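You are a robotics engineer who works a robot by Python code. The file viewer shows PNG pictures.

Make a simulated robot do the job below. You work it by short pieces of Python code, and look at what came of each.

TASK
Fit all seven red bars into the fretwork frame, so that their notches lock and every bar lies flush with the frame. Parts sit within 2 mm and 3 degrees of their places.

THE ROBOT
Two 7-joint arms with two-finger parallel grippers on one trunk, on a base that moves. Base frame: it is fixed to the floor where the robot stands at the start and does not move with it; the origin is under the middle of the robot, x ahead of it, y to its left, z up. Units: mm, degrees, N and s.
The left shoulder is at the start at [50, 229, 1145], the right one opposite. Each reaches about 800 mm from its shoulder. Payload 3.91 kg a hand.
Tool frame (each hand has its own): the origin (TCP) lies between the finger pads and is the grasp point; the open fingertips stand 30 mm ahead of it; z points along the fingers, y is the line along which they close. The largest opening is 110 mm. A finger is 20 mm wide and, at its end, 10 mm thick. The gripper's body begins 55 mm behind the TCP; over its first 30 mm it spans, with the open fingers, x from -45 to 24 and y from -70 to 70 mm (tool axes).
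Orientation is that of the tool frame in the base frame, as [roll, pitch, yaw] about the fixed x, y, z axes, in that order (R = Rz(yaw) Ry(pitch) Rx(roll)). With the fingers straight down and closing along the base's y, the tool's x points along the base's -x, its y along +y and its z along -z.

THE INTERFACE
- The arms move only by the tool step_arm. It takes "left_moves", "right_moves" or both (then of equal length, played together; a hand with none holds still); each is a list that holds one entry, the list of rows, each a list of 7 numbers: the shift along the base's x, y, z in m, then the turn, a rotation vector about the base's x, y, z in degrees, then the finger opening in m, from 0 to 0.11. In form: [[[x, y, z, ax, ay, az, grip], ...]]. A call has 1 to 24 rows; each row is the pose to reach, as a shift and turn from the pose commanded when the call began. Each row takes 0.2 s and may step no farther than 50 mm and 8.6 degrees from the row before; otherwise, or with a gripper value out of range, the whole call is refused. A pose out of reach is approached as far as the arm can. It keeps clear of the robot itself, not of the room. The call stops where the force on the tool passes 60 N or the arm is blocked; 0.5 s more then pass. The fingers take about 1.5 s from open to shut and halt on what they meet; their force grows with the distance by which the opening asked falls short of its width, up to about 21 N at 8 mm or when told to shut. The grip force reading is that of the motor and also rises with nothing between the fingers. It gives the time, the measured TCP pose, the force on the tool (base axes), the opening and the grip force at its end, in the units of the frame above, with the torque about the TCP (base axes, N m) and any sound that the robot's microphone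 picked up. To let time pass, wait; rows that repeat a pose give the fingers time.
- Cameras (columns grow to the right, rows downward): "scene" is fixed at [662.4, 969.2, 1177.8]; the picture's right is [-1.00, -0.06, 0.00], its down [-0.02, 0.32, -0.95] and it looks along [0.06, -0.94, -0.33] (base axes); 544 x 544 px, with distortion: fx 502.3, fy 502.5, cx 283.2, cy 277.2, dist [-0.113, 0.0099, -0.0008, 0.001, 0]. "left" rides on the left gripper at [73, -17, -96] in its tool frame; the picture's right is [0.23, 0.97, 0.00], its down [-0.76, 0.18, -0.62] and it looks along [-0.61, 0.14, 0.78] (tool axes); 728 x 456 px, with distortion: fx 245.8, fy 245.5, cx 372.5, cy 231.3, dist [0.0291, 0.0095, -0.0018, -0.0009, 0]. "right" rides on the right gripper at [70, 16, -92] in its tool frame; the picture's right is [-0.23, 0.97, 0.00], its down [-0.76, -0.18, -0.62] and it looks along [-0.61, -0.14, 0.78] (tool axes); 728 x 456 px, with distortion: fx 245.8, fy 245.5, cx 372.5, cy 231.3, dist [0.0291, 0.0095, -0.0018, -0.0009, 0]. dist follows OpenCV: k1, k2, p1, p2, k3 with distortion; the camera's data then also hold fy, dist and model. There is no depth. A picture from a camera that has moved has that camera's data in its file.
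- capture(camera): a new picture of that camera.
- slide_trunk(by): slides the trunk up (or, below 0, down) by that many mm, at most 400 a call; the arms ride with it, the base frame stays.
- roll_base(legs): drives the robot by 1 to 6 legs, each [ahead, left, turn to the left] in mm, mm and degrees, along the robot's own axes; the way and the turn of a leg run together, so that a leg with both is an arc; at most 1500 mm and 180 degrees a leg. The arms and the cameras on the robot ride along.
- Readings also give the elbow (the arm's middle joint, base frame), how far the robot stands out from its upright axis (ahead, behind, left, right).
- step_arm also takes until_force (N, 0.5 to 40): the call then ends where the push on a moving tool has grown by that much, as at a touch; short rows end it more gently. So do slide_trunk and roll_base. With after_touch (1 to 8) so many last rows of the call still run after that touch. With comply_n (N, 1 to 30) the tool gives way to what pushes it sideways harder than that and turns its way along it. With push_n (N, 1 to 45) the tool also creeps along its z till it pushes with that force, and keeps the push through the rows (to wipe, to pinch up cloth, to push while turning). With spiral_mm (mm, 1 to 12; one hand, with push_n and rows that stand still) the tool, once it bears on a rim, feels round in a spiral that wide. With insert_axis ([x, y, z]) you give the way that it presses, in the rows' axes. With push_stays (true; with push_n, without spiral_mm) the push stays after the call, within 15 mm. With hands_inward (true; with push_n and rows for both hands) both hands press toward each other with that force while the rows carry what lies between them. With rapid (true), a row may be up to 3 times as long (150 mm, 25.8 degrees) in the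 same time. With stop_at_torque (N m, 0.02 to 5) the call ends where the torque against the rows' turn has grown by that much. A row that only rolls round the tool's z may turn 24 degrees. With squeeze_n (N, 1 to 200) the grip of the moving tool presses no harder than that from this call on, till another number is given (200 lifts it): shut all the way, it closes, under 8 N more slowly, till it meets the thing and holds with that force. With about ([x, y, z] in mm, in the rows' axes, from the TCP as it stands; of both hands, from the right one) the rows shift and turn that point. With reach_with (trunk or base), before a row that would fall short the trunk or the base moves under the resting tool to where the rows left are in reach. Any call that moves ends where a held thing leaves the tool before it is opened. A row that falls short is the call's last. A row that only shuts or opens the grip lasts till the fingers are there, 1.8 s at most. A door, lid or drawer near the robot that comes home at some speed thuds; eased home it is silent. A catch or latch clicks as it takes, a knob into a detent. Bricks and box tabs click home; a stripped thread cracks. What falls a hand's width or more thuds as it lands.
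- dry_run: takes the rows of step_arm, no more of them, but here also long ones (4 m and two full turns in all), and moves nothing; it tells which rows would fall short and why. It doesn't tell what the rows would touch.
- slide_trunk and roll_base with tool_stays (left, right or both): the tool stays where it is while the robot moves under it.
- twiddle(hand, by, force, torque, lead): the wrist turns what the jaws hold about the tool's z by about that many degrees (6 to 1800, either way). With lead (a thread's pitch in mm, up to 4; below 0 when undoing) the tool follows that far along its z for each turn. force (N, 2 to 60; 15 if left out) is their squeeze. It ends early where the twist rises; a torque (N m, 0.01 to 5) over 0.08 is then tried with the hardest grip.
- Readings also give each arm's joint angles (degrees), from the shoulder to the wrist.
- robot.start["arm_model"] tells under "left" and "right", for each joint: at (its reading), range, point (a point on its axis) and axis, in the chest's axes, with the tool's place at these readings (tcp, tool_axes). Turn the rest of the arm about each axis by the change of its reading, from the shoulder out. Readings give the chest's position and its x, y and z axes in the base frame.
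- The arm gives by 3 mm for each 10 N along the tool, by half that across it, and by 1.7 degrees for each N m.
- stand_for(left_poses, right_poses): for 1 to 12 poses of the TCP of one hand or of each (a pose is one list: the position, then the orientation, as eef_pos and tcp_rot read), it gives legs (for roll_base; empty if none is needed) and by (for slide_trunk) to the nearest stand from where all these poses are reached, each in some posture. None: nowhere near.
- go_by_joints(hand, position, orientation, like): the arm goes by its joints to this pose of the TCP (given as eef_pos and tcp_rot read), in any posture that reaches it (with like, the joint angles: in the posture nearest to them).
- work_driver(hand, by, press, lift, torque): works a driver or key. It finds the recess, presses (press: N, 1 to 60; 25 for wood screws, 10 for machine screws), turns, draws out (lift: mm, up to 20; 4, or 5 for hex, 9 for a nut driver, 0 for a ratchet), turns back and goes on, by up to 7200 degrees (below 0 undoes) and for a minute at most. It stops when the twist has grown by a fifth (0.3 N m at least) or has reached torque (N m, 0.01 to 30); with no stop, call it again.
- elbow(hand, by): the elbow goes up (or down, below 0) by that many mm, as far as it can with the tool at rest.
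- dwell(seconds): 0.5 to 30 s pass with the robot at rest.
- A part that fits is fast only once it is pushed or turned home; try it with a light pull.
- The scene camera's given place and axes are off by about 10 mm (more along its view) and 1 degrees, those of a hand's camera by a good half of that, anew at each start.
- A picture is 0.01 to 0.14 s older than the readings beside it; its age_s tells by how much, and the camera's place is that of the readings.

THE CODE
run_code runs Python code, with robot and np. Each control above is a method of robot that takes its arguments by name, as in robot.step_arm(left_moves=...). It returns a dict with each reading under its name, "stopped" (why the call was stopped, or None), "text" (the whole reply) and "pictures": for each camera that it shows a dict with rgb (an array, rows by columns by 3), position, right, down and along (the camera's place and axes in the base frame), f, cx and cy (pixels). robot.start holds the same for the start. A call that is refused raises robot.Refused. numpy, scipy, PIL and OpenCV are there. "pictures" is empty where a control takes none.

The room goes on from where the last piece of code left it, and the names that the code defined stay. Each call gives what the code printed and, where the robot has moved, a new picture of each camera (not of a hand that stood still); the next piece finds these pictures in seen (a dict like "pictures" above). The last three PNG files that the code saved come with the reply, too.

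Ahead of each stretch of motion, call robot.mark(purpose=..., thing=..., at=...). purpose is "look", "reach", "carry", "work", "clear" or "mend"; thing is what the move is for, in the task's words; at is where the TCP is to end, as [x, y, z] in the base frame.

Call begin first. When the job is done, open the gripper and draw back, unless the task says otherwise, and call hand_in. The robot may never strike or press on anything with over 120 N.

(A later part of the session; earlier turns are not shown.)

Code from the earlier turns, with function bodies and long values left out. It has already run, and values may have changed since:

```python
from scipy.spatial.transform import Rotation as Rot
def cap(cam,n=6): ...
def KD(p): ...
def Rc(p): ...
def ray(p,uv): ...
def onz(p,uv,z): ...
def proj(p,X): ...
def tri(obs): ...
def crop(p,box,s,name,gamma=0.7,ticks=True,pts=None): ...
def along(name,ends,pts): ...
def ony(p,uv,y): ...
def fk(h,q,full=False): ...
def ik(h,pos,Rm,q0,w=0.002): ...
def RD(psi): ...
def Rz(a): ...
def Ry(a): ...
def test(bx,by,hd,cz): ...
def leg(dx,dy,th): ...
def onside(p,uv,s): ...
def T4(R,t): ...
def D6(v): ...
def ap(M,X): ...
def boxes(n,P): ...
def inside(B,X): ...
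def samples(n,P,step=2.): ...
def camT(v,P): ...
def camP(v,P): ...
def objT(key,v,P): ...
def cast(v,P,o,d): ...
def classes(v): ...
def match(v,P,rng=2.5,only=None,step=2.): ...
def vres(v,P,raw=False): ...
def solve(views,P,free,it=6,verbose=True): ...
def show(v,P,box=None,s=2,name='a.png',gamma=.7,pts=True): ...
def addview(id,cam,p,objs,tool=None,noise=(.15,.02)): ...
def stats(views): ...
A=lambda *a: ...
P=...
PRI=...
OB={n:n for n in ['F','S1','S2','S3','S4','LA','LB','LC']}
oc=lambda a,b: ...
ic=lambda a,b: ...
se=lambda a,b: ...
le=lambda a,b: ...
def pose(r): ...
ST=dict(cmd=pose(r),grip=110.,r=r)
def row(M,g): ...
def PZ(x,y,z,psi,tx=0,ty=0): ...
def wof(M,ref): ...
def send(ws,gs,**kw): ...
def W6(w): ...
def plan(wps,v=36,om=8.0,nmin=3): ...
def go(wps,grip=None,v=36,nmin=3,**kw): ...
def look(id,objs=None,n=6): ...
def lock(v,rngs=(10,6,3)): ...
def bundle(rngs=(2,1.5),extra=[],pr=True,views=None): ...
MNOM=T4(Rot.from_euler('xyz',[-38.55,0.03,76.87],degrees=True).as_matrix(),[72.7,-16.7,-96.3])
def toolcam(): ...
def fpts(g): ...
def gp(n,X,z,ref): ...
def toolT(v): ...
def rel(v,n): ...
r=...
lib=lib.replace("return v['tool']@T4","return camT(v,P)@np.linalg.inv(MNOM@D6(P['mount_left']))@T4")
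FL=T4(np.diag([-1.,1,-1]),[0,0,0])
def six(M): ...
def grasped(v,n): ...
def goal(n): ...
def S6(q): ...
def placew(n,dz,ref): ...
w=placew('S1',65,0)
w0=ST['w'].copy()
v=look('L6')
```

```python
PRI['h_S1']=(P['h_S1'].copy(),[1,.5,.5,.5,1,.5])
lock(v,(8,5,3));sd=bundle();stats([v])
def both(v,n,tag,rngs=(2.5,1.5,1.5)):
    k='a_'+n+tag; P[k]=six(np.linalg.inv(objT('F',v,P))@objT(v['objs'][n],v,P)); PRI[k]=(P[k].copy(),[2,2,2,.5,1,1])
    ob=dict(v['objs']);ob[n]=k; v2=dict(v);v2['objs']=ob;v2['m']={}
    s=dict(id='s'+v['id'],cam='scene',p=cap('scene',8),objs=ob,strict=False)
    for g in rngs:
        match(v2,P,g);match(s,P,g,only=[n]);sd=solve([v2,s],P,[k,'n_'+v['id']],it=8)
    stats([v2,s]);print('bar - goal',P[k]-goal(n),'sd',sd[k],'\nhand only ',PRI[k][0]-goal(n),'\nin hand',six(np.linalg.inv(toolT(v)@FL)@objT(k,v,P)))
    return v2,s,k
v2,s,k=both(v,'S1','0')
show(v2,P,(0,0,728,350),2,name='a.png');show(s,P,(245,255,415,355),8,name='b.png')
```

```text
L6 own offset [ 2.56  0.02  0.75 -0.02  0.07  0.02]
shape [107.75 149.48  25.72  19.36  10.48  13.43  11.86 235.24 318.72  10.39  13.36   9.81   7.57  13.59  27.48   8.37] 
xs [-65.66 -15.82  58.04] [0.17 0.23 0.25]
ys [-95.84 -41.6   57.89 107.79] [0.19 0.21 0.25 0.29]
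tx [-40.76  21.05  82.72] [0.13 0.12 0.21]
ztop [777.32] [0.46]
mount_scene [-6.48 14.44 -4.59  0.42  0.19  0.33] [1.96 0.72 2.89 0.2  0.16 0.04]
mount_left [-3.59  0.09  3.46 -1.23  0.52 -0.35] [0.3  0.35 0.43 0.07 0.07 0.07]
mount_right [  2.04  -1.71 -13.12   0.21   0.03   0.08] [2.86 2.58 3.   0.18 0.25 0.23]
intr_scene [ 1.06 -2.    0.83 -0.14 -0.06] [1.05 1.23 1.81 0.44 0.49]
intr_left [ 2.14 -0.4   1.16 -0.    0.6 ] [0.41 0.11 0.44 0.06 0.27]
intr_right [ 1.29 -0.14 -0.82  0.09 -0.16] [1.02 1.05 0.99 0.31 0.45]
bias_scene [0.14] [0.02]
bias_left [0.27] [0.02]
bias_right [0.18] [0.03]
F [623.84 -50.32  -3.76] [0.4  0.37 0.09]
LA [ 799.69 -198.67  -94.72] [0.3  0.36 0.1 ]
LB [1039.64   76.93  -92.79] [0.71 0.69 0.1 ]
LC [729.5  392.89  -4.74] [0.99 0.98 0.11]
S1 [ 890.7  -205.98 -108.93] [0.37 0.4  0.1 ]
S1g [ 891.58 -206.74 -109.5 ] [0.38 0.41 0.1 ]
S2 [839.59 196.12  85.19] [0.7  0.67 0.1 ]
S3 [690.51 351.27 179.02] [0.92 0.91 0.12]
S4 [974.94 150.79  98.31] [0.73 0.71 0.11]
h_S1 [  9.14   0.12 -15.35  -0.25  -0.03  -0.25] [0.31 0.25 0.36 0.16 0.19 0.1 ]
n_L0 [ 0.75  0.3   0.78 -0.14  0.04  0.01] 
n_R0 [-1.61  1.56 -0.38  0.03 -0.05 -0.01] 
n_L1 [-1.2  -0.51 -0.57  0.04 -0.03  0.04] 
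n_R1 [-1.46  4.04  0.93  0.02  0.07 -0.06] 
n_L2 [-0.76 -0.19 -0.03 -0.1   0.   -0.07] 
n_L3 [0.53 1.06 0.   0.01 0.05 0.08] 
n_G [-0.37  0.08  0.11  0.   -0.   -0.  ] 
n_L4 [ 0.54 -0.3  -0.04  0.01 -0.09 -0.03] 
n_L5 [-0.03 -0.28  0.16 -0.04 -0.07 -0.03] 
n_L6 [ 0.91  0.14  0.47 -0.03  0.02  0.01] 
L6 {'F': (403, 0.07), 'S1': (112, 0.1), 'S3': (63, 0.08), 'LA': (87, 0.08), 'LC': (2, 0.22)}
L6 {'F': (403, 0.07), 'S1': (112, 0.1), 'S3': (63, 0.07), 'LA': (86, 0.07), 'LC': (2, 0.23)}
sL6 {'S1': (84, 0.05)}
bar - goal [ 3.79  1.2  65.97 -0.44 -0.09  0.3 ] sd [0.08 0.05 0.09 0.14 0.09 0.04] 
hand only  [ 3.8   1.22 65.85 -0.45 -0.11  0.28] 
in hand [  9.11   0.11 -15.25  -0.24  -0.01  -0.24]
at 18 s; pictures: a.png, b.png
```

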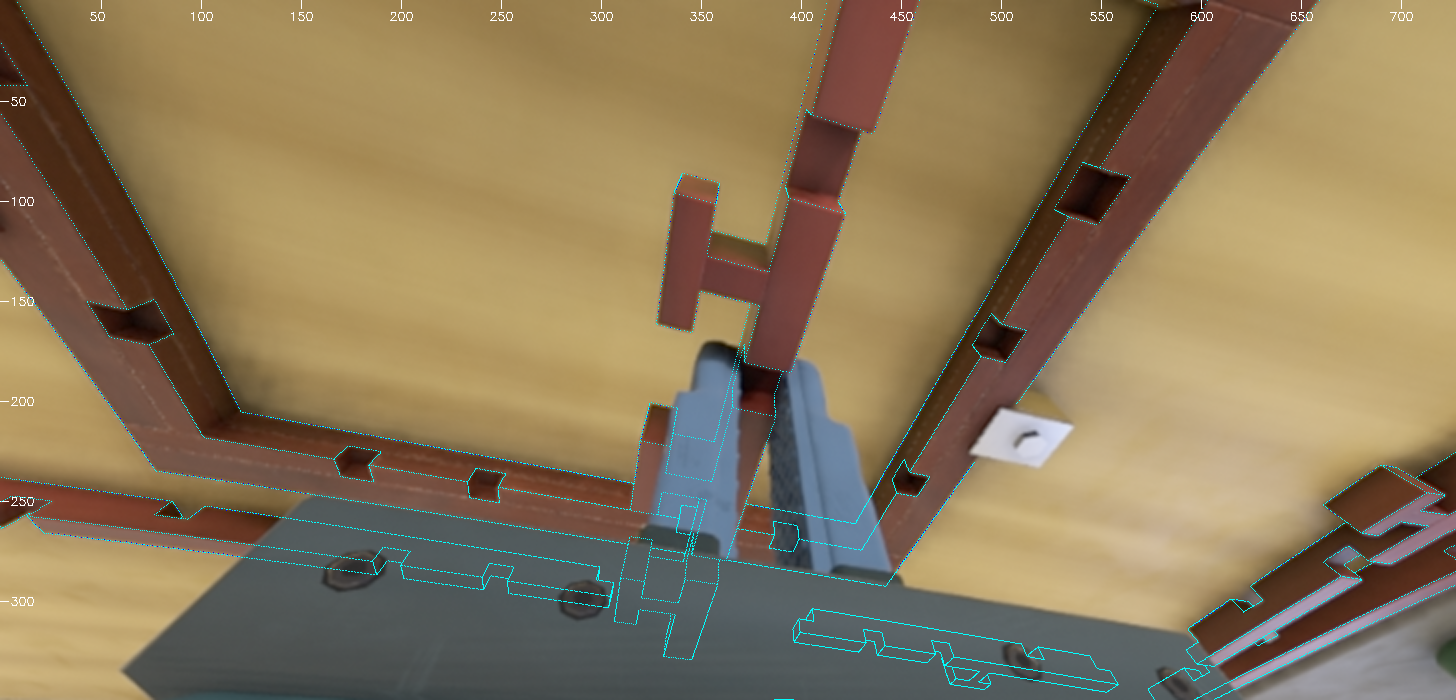

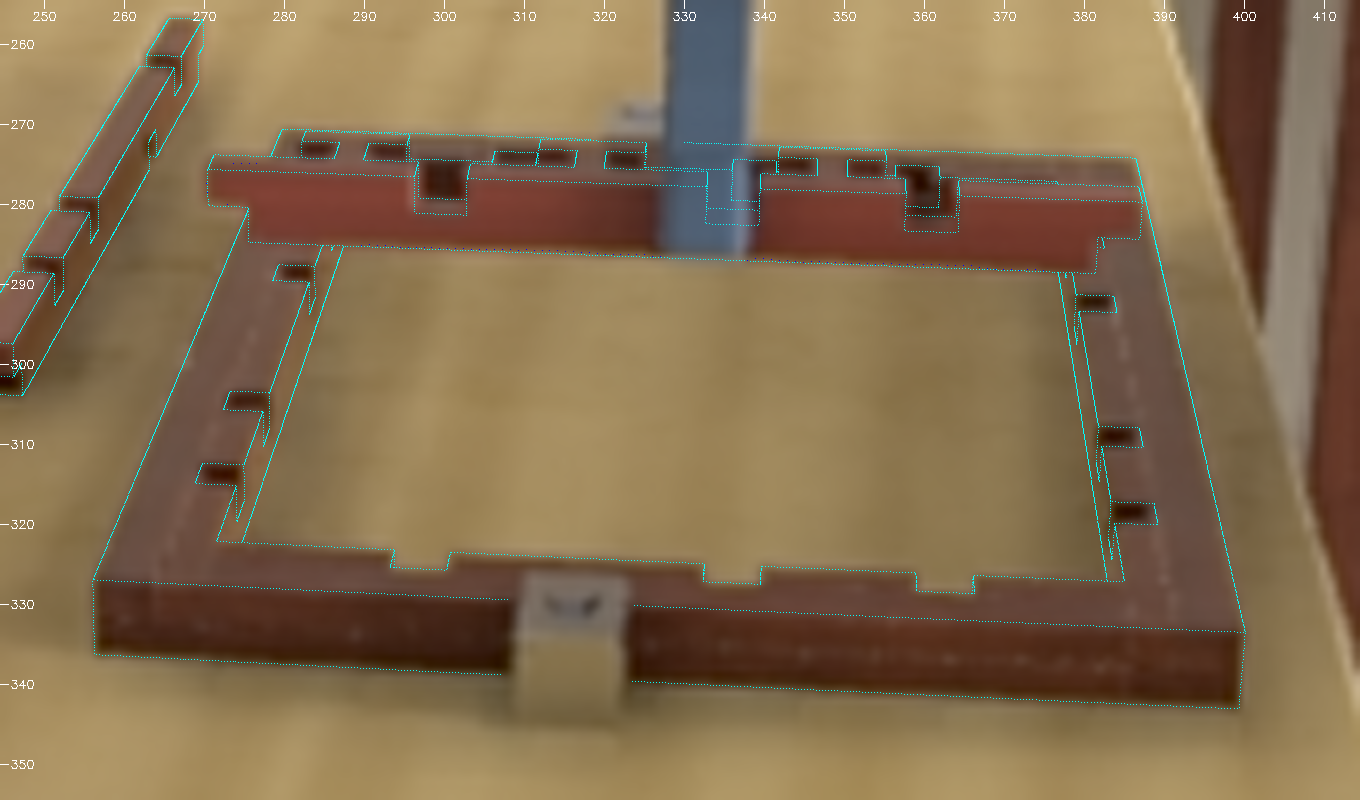

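```python
def corr(n,k,dz,roll=True):
    F=objT('F',None,P); g=goal(n)+[0,0,dz,0,0,0]; q=P[k].copy()
    if not roll: q[3]=0
    return wof(F@S6(g)@np.linalg.inv(F@S6(q))@ST['cmd'],ST['w'][3])
CNT=[6]
def hover(n,box=(245,255,415,355),pic=True):
    CNT[0]+=1; v=look('L%d'%CNT[0]);PRI['n_'+v['id']]=(0,[1,1,1,.1,.1,.1])
    hk=v['objs'][n]; others=[o for o in v['objs'] if o!=n]
    for g in (7,4): match(v,P,g,only=others); solve([v],P,['n_'+v['id']],it=10)
    for g in (4,2): match(v,P,g); solve([v],P,['n_'+v['id']],it=10)
    v2,s,k=both(v,n,v['id']); print('n',P['n_'+v['id']])
    if pic: show(v2,P,(0,0,728,350),2,name='a.png');show(s,P,box,8,name='b.png')
    return v2,s,k
go([corr('S1',k,23)],v=14)
v2,s,k=hover('S1')
```

```text
t 19.8 at [617.     7.4  814.9   -4.     0.62   0.26] err [ 1.04  0.08 -0.11 -0.18  0.27  0.19] 
  F [-0.1, 0.4, -0.4] T [-0.03, 0.02, -0.01] gap 11.5 20.7 q [59.9, 64.7, -79.6, 138.5, 69.2, -88.6, 102.0] chest 1095.3 ["left joints allow a turn about the tool's z of: [280.0, -70.0]", 'stops so far: 1']
L7 {'F': (211, 0.07), 'S1': (105, 0.12), 'S3': (46, 0.03), 'LA': (44, 0.17)}
sL7 {'S1': (138, 0.15)}
bar - goal [ 0.75 -0.75 21.77  0.19  0.17 -0.51] sd [0.11 0.06 0.08 0.2  0.08 0.03] 
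hand only  [ 0.8  -0.71 21.52  0.13  0.2  -0.51] 
in hand [  9.08   0.1  -15.12  -0.2   -0.07  -0.26]
n [ 2.19 -0.96 -0.77 -0.06  0.02  0.  ]
at 20 s; pictures: scene, left, a.png, b.png
```

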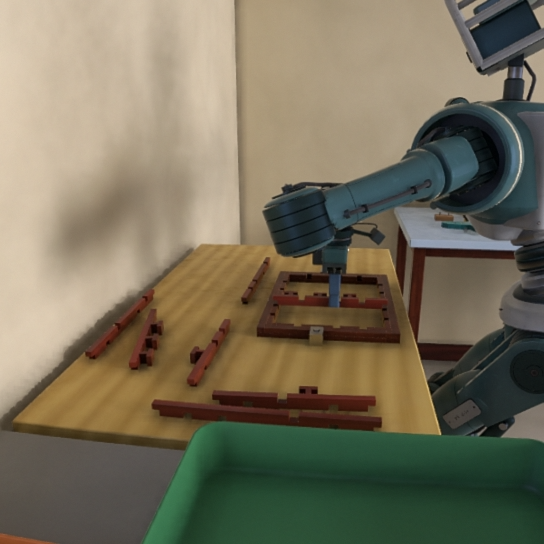

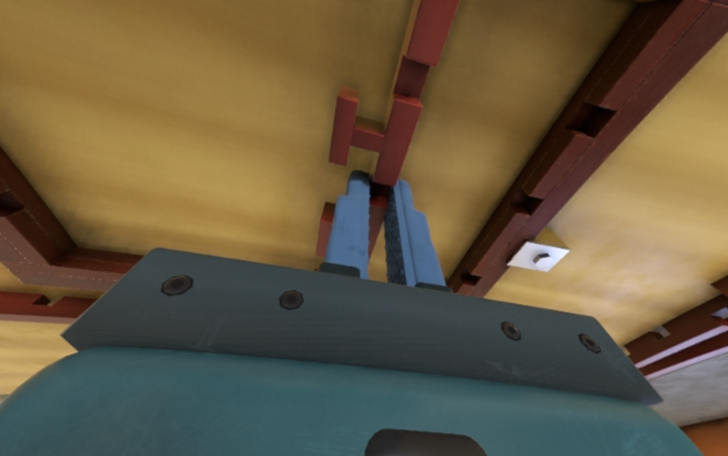

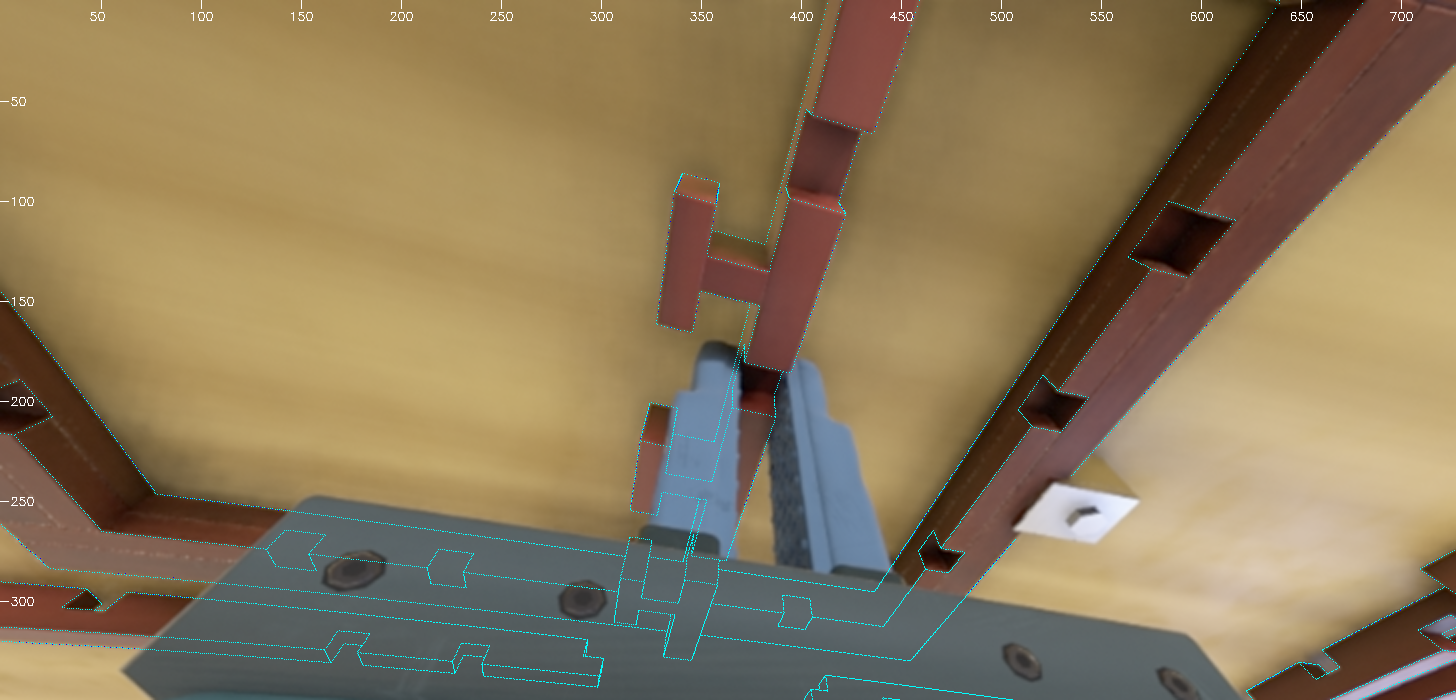

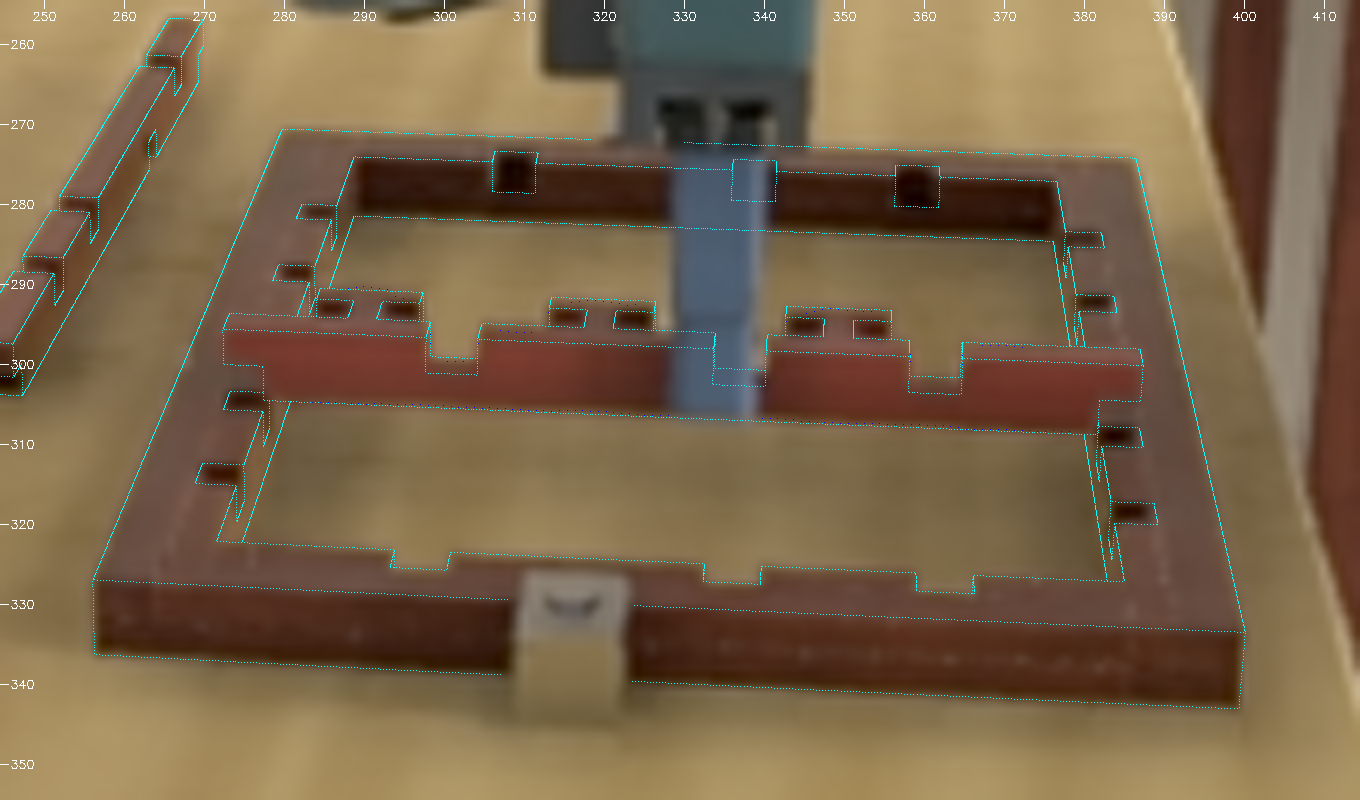

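```python
def lower(n,k,dz,f=5,fr=1.0,nrow=3):
    d0=P[k][2]; w1=corr(n,k,d0,roll=False); w1=ST['w']+fr*(w1-ST['w'])
    ws=[w1-[0,0,(d0-dz)*u,0,0,0] for u in np.linspace(0,1,nrow+1)]
    return send(ws,[ST['grip']]*len(ws),until_force=f)
lower('S1',k,12.5,fr=.9)
v2,s,k=hover('S1')
```

```text
t 20.9 at [616.2    8.6  805.8   -3.5    0.52   0.27] err [ 0.92  0.66  0.09 -0.15  0.18  0.35] 
  F [-0.4, 0.4, -1.3] T [0.0, 0.02, 0.01] gap 11.5 20.5 q [60.3, 64.6, -82.4, 137.9, 67.6, -86.9, 102.8] chest 1095.5 ["left joints allow a turn about the tool's z of: [280.0, -70.0]", 'stops so far: 1']
L8 {'F': (175, 0.07), 'S1': (106, 0.13), 'S3': (42, 0.04), 'LA': (37, 0.18)}
sL8 {'S1': (145, 0.16)}
bar - goal [-0.56 -0.21 12.97  0.18  0.05  0.01] sd [0.12 0.06 0.08 0.21 0.08 0.04] 
hand only  [-0.5  -0.09 12.44  0.13  0.21  0.01] 
in hand [  9.05   0.09 -14.88  -0.2   -0.23  -0.28]
n [ 2.63 -0.89  0.64 -0.02  0.09  0.04]
at 21 s; pictures: scene, left, a.png, b.png
```

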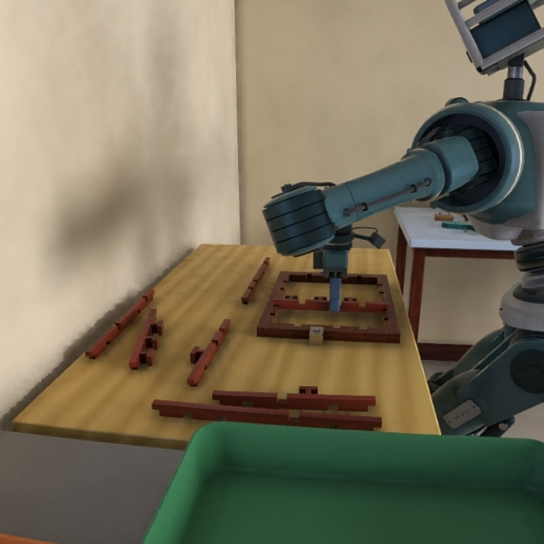

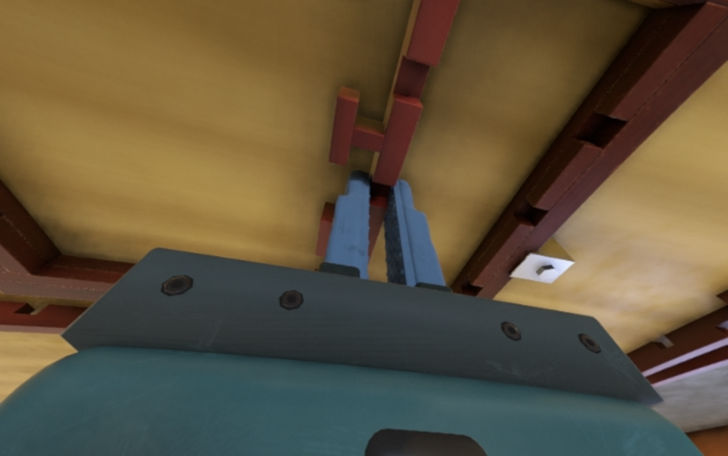

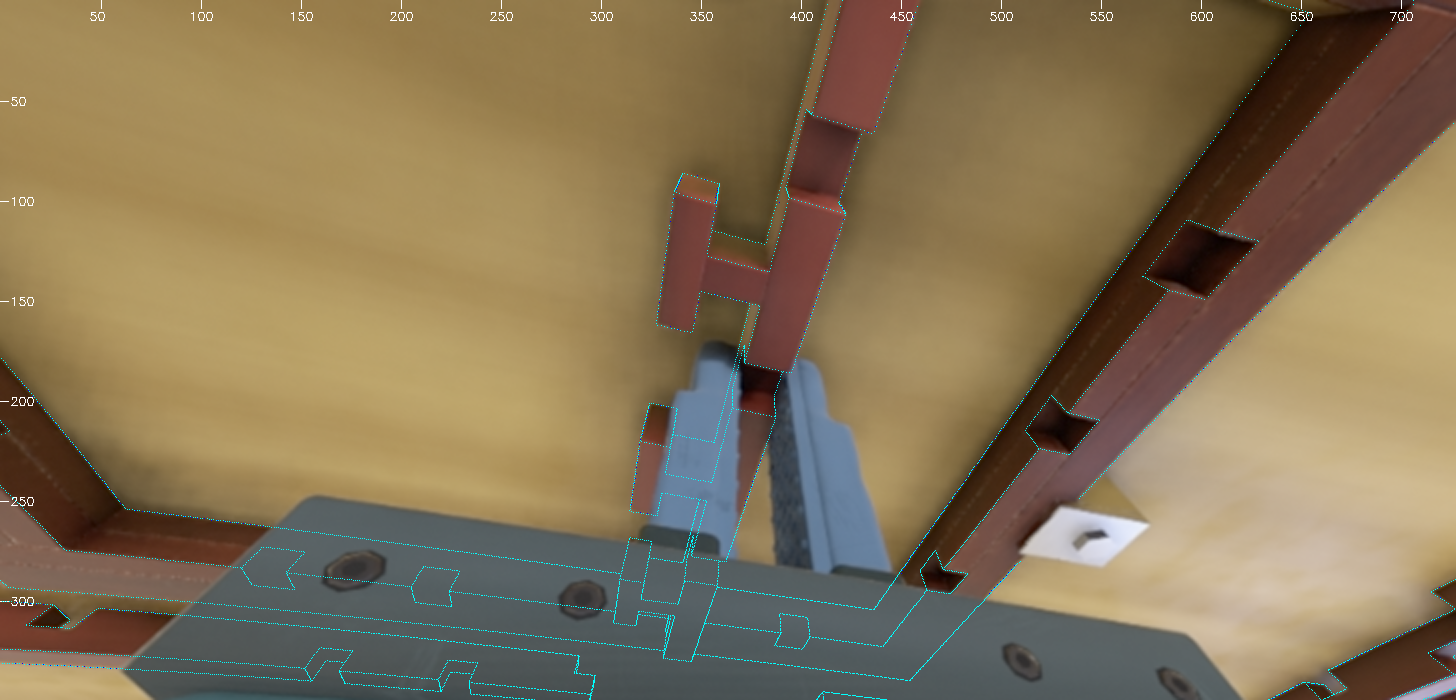

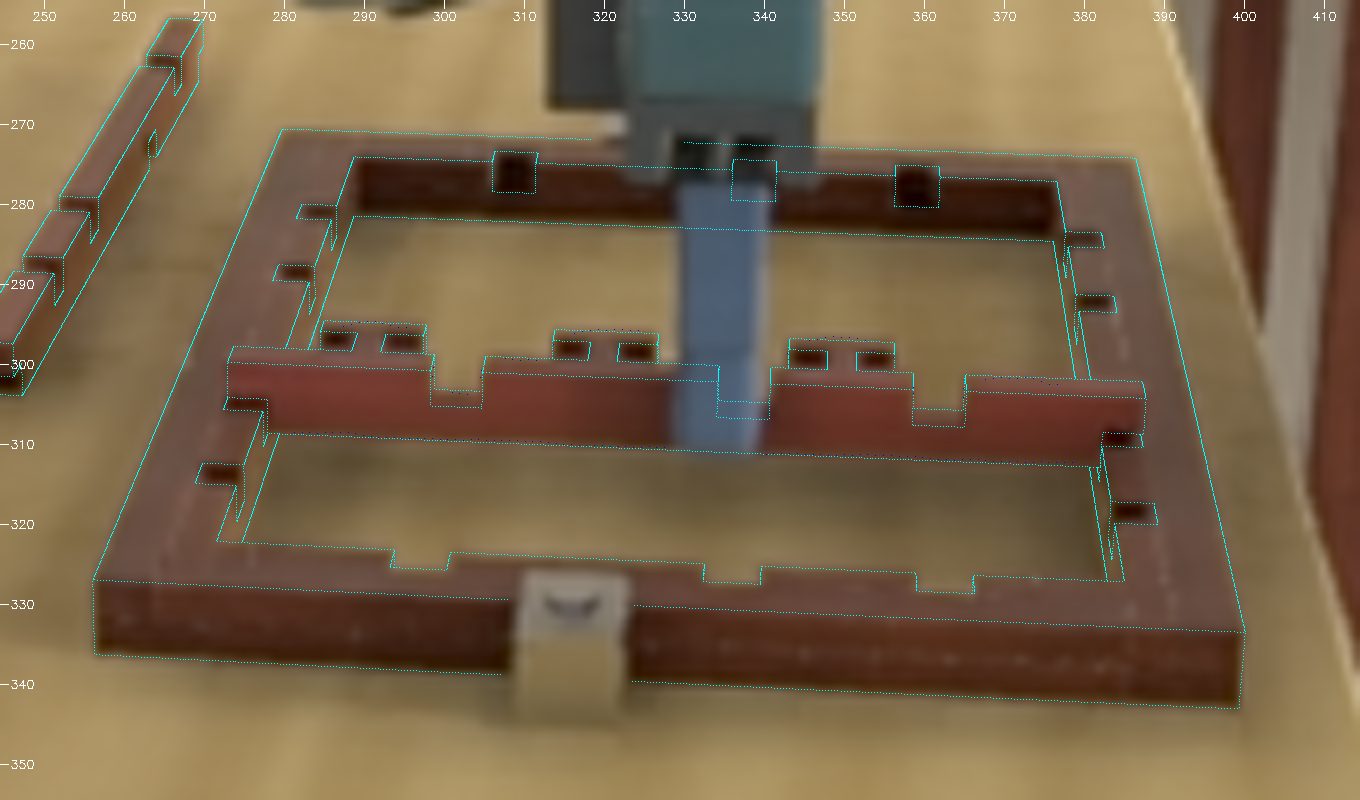

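```python
lower('S1',k,-1.0,f=6,fr=.8,nrow=7)
v2,s,k=hover('S1')
```

```text
t 22.8 at [616.2    8.9  792.1   -3.6    0.4   -0.03] err [ 0.47  0.83  0.37 -0.24  0.06  0.09] 
  F [1.4, 1.5, 3.1] T [-0.04, -0.01, 0.02] gap 11.5 21.1 q [58.6, 64.2, -83.4, 136.8, 65.0, -85.4, 102.4] chest 1095.5 ["left joints allow a turn about the tool's z of: [280.0, -70.0]", 'stops so far: 1']
L9 {'F': (147, 0.14), 'S1': (93, 0.13), 'S3': (31, 0.03), 'LA': (34, 0.22)}
sL9 {'S1': (153, 0.14)}
bar - goal [ 0.25 -0.53 -0.19  0.07  0.02 -0.01] sd [0.19 0.07 0.09 0.24 0.08 0.04] 
hand only  [ 0.46 -0.41 -0.63  0.05  0.05 -0.03] 
in hand [  9.06   0.1  -15.    -0.23  -0.09  -0.27]
n [ 2.29  0.74 -0.02  0.02  0.04 -0.02]
at 23 s; pictures: scene, left, a.png, b.png
```

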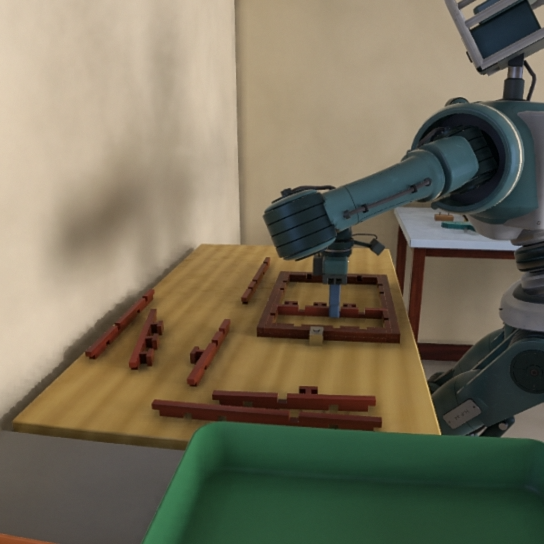

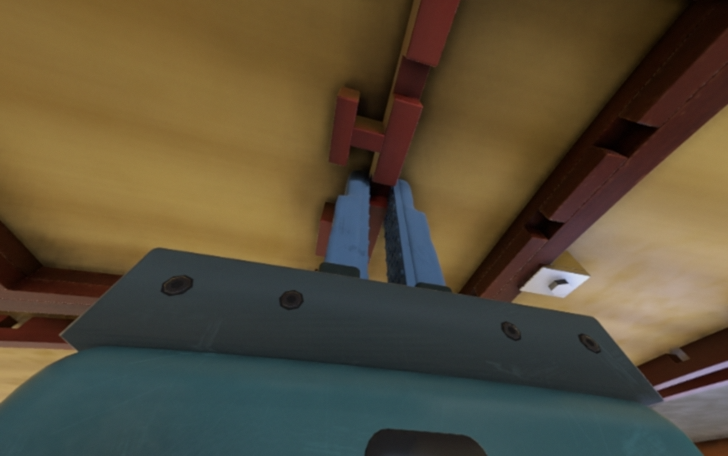

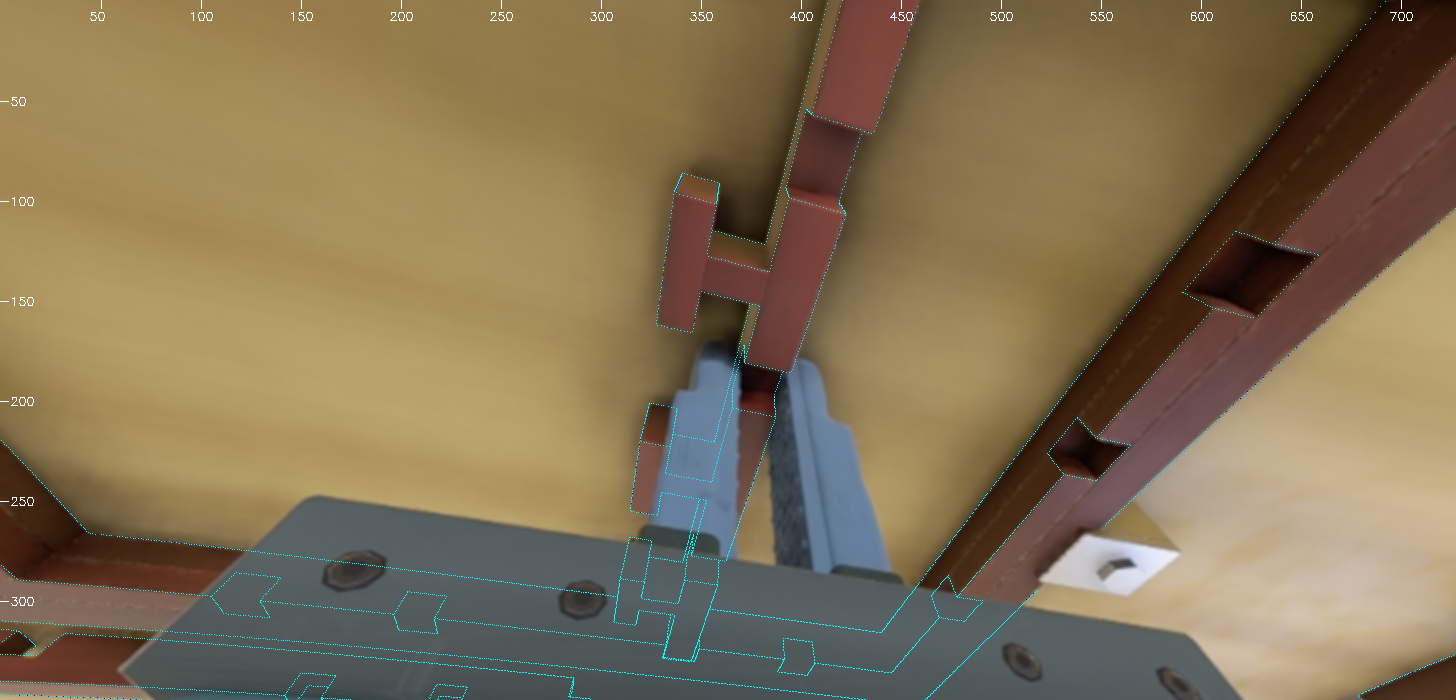

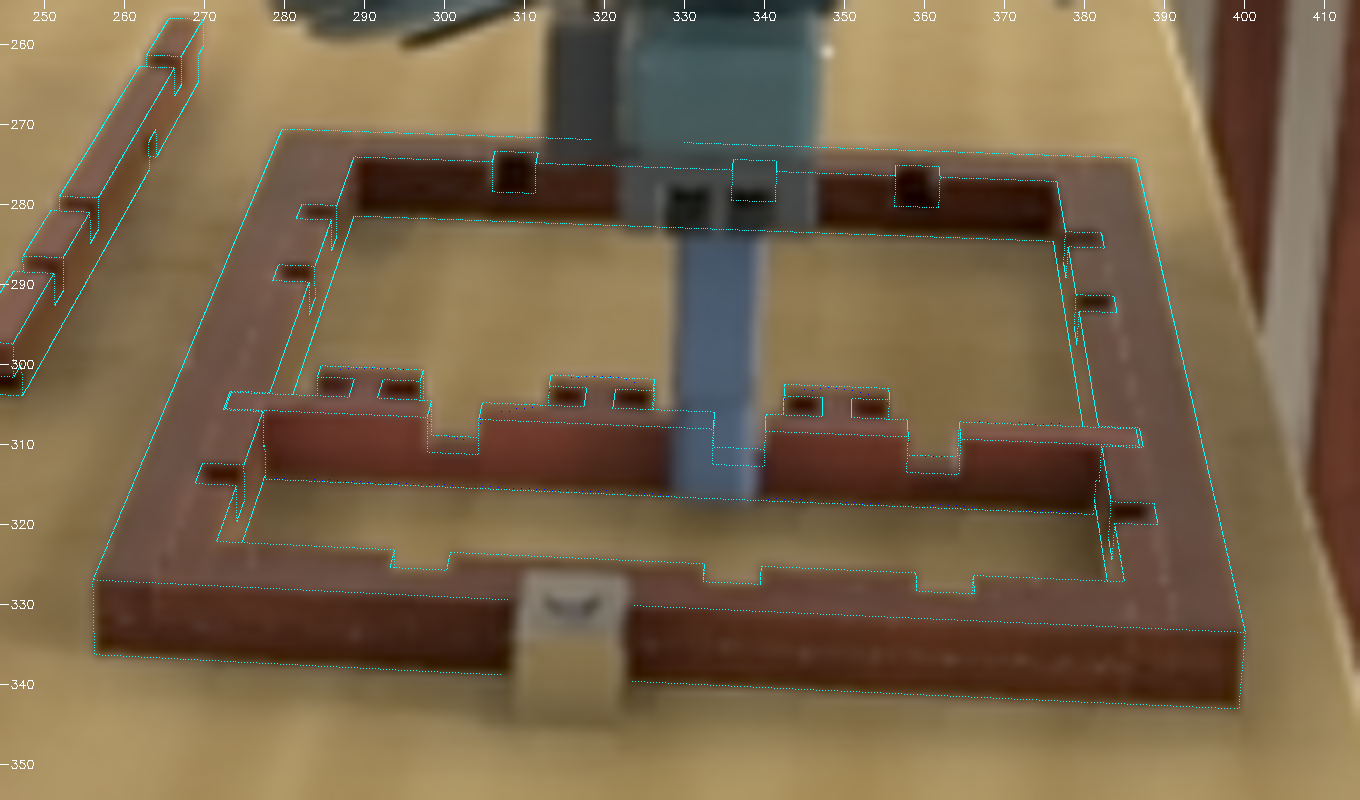

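```python
def ikw(w,q7=0):
    r=ST['r'];Rb=np.array(r['chest axes']).T;M=PZ(*w)
    return ik('left',Rb.T@(M[:3,3]-r['chest position']),Rb.T@M[:3,:3],np.array([70,45,-75,100,75,-90,q7],float))
for nm,w,q7 in [('gLA',gp('LA',0,793,85),160),('gLAup',gp('LA',0,830,85),160),('pLA',(682,-54,793,-93.7),0),('pLA2',(682,-54,793,86.3),-160),('gLB',(1032,77,793,-92.8,0,-15),0),('gLB2',(1032,77,793,87.2,0,-15),100),('pLB',(558,-46,793,-93.7),0),('gS2',gp('S2',-6,793,85),100),('pS2',(611,-146,793,-3.7),100),('gS3',gp('S3',-6,793,-180),-140),('gS3b',gp('S3',-6,793,0),0),('pS3',(625,57,793,-3.7),100),('gLC',gp('LC',0,793,-184),-150),('gS4',gp('S4',0,793,98),120)]:
    print(nm,*ikw(w,q7))
w=gp('LA',0,825,85);ws=plan([ST['w']+[0,0,40,0,0,0],w+[0,0,20,0,0,0],w])
print(len(ws),robot.dry_run(left_moves=[[row(PZ(*x),26) for x in list(ws)+[gp('LA',0,793,85)]]])['text'])
```

```text
gLA [ 65.19  23.68 -68.66  70.92  65.16 -92.2  160.83] 0.0025512695036052227
gLAup [ 70.26  25.12 -71.01  73.28  69.94 -94.34 162.77] 0.0006606514046030502
pLA [ 68.34  53.98 -87.09 119.14  71.71 -83.5    5.27] 6.085205554749694e-05
pLA2 [  88.56   52.01 -110.98  119.16   78.    -71.28 -171.32] 0.0018326385759524276
gLB [ 69.77  48.26 -73.95  47.22  71.49 -68.76 -59.75] 0.0012385284775427048
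gLB2 [ 63.17  46.27 -57.7   47.29  60.84 -73.38 118.14] 0.0007441252407243112
pLB [ 67.33  47.21 -95.06 137.68  63.56 -87.1   31.23] 0.0008234130017846813
gS2 [ 51.35  85.39 -69.3   97.53  84.6  -72.73 130.67] 0.0014118147938978185
pS2 [ 72.55  33.23 -92.52 114.86  71.63 -85.34 112.1 ] 8.05247511450952e-05
gS3 [  62.81  120.52  -99.16  115.27   88.84  -54.67 -153.93] 0.0006096318584119108
gS3b [ 62.5  120.51 -99.01 115.26  88.95 -54.5   26.04] 0.00127337476078811
pS3 [ 58.2   76.56 -85.53 140.15  64.68 -79.    95.15] 0.0011734928484238788
gLC [  72.37  118.32 -102.97  103.3    92.03  -60.4  -168.2 ] 0.0013434890102075347
gS4 [ 66.55  58.74 -71.68  53.85  81.48 -81.4  125.21] 0.000995888886539921
20 every row is in reach
at 23 s; pictures: scene
```

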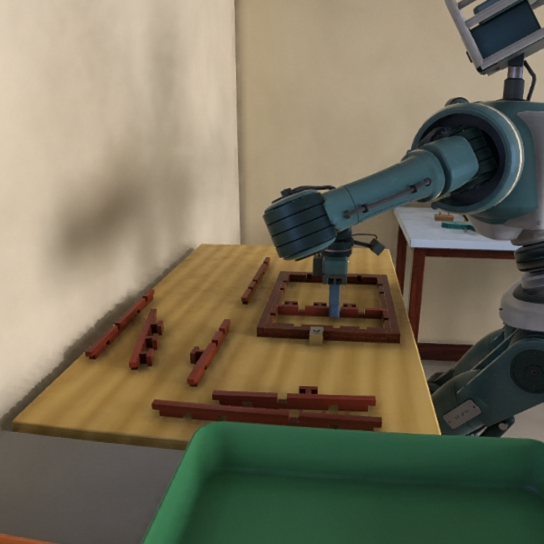

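```python
def release(n,k,g=22):
    d=Rz(P['F'][2])@(goal(n)-P[k])[:3]; F=np.array(ST['r']['left_contact_force'])
    w=ST['w']+[*np.clip(d[:2]*.8+F[:2]*.12,-.8,.8),max(0,F[2]-1)*.3,0,0,0]
    robot.mark(purpose='clear',thing='red bar in the frame',at=list(map(float,w[:3]+[0,0,40])))
    r=send([w,w],[0,g])
    P['in_'+n]=goal(n);PRI['in_'+n]=(goal(n),[.6,.6,.3,.3,.1,.3]);OB[n]='in_'+n
release('S1',k,24)
w=gp('LA',-6,826,85)
robot.mark(purpose='reach',thing='first long red bar',at=[float(w[0]),float(w[1]),792])
go([ST['w']+[0,0,38,0,0,0],w+[0,0,16,0,0,0],w])
def pre(n):
    CNT[0]+=1; v=look('L%d'%CNT[0]);PRI['n_'+v['id']]=(0,[1,1,1,.1,.1,.1]);lock(v,(8,5,3,2));stats([v]);print('tip in bar',rel(v,n));show(v,P,(0,0,728,350),2,name='a.png');return v
v=pre('LA')
```

```text
t 23.5 at [615.5    9.8  792.5   -3.5    0.31   0.08] err [-0.22  1.11  0.14 -0.14 -0.03  0.2 ] 
  F [0.9, -0.4, -0.3] T [0.05, 0.0, 0.03] gap 24.4 0.0 q [58.5, 64.5, -83.4, 137.0, 65.0, -85.2, 102.3] chest 1095.5 ["left joints allow a turn about the tool's z of: [280.0, -70.0]", 'stops so far: 1']
t 27.9 at [ 800.8  -192.2   826.1    85.     -0.1     0.01] err [ 0.62  0.49  0.1  -0.28 -0.1   0.01] 
  F [0.2, -0.7, -0.1] T [-0.02, 0.04, 0.0] gap 24.4 0.1 q [70.7, 26.4, -72.6, 74.1, 71.1, -93.2, 162.7] chest 1095.3 ["left joints allow a turn about the tool's z of: [330.0, -10.0]", 'stops so far: 1']
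L10 own offset [ 0.47  0.07 -0.27  0.02 -0.24 -0.03]
L10 {'F': (187, 0.07), 'LA': (97, 0.27), 'LB': (50, 0.1)}
tip in bar [ -6.3    1.42  18.08 179.8    0.21  -0.05]
at 28 s; pictures: scene, left, a.png
```

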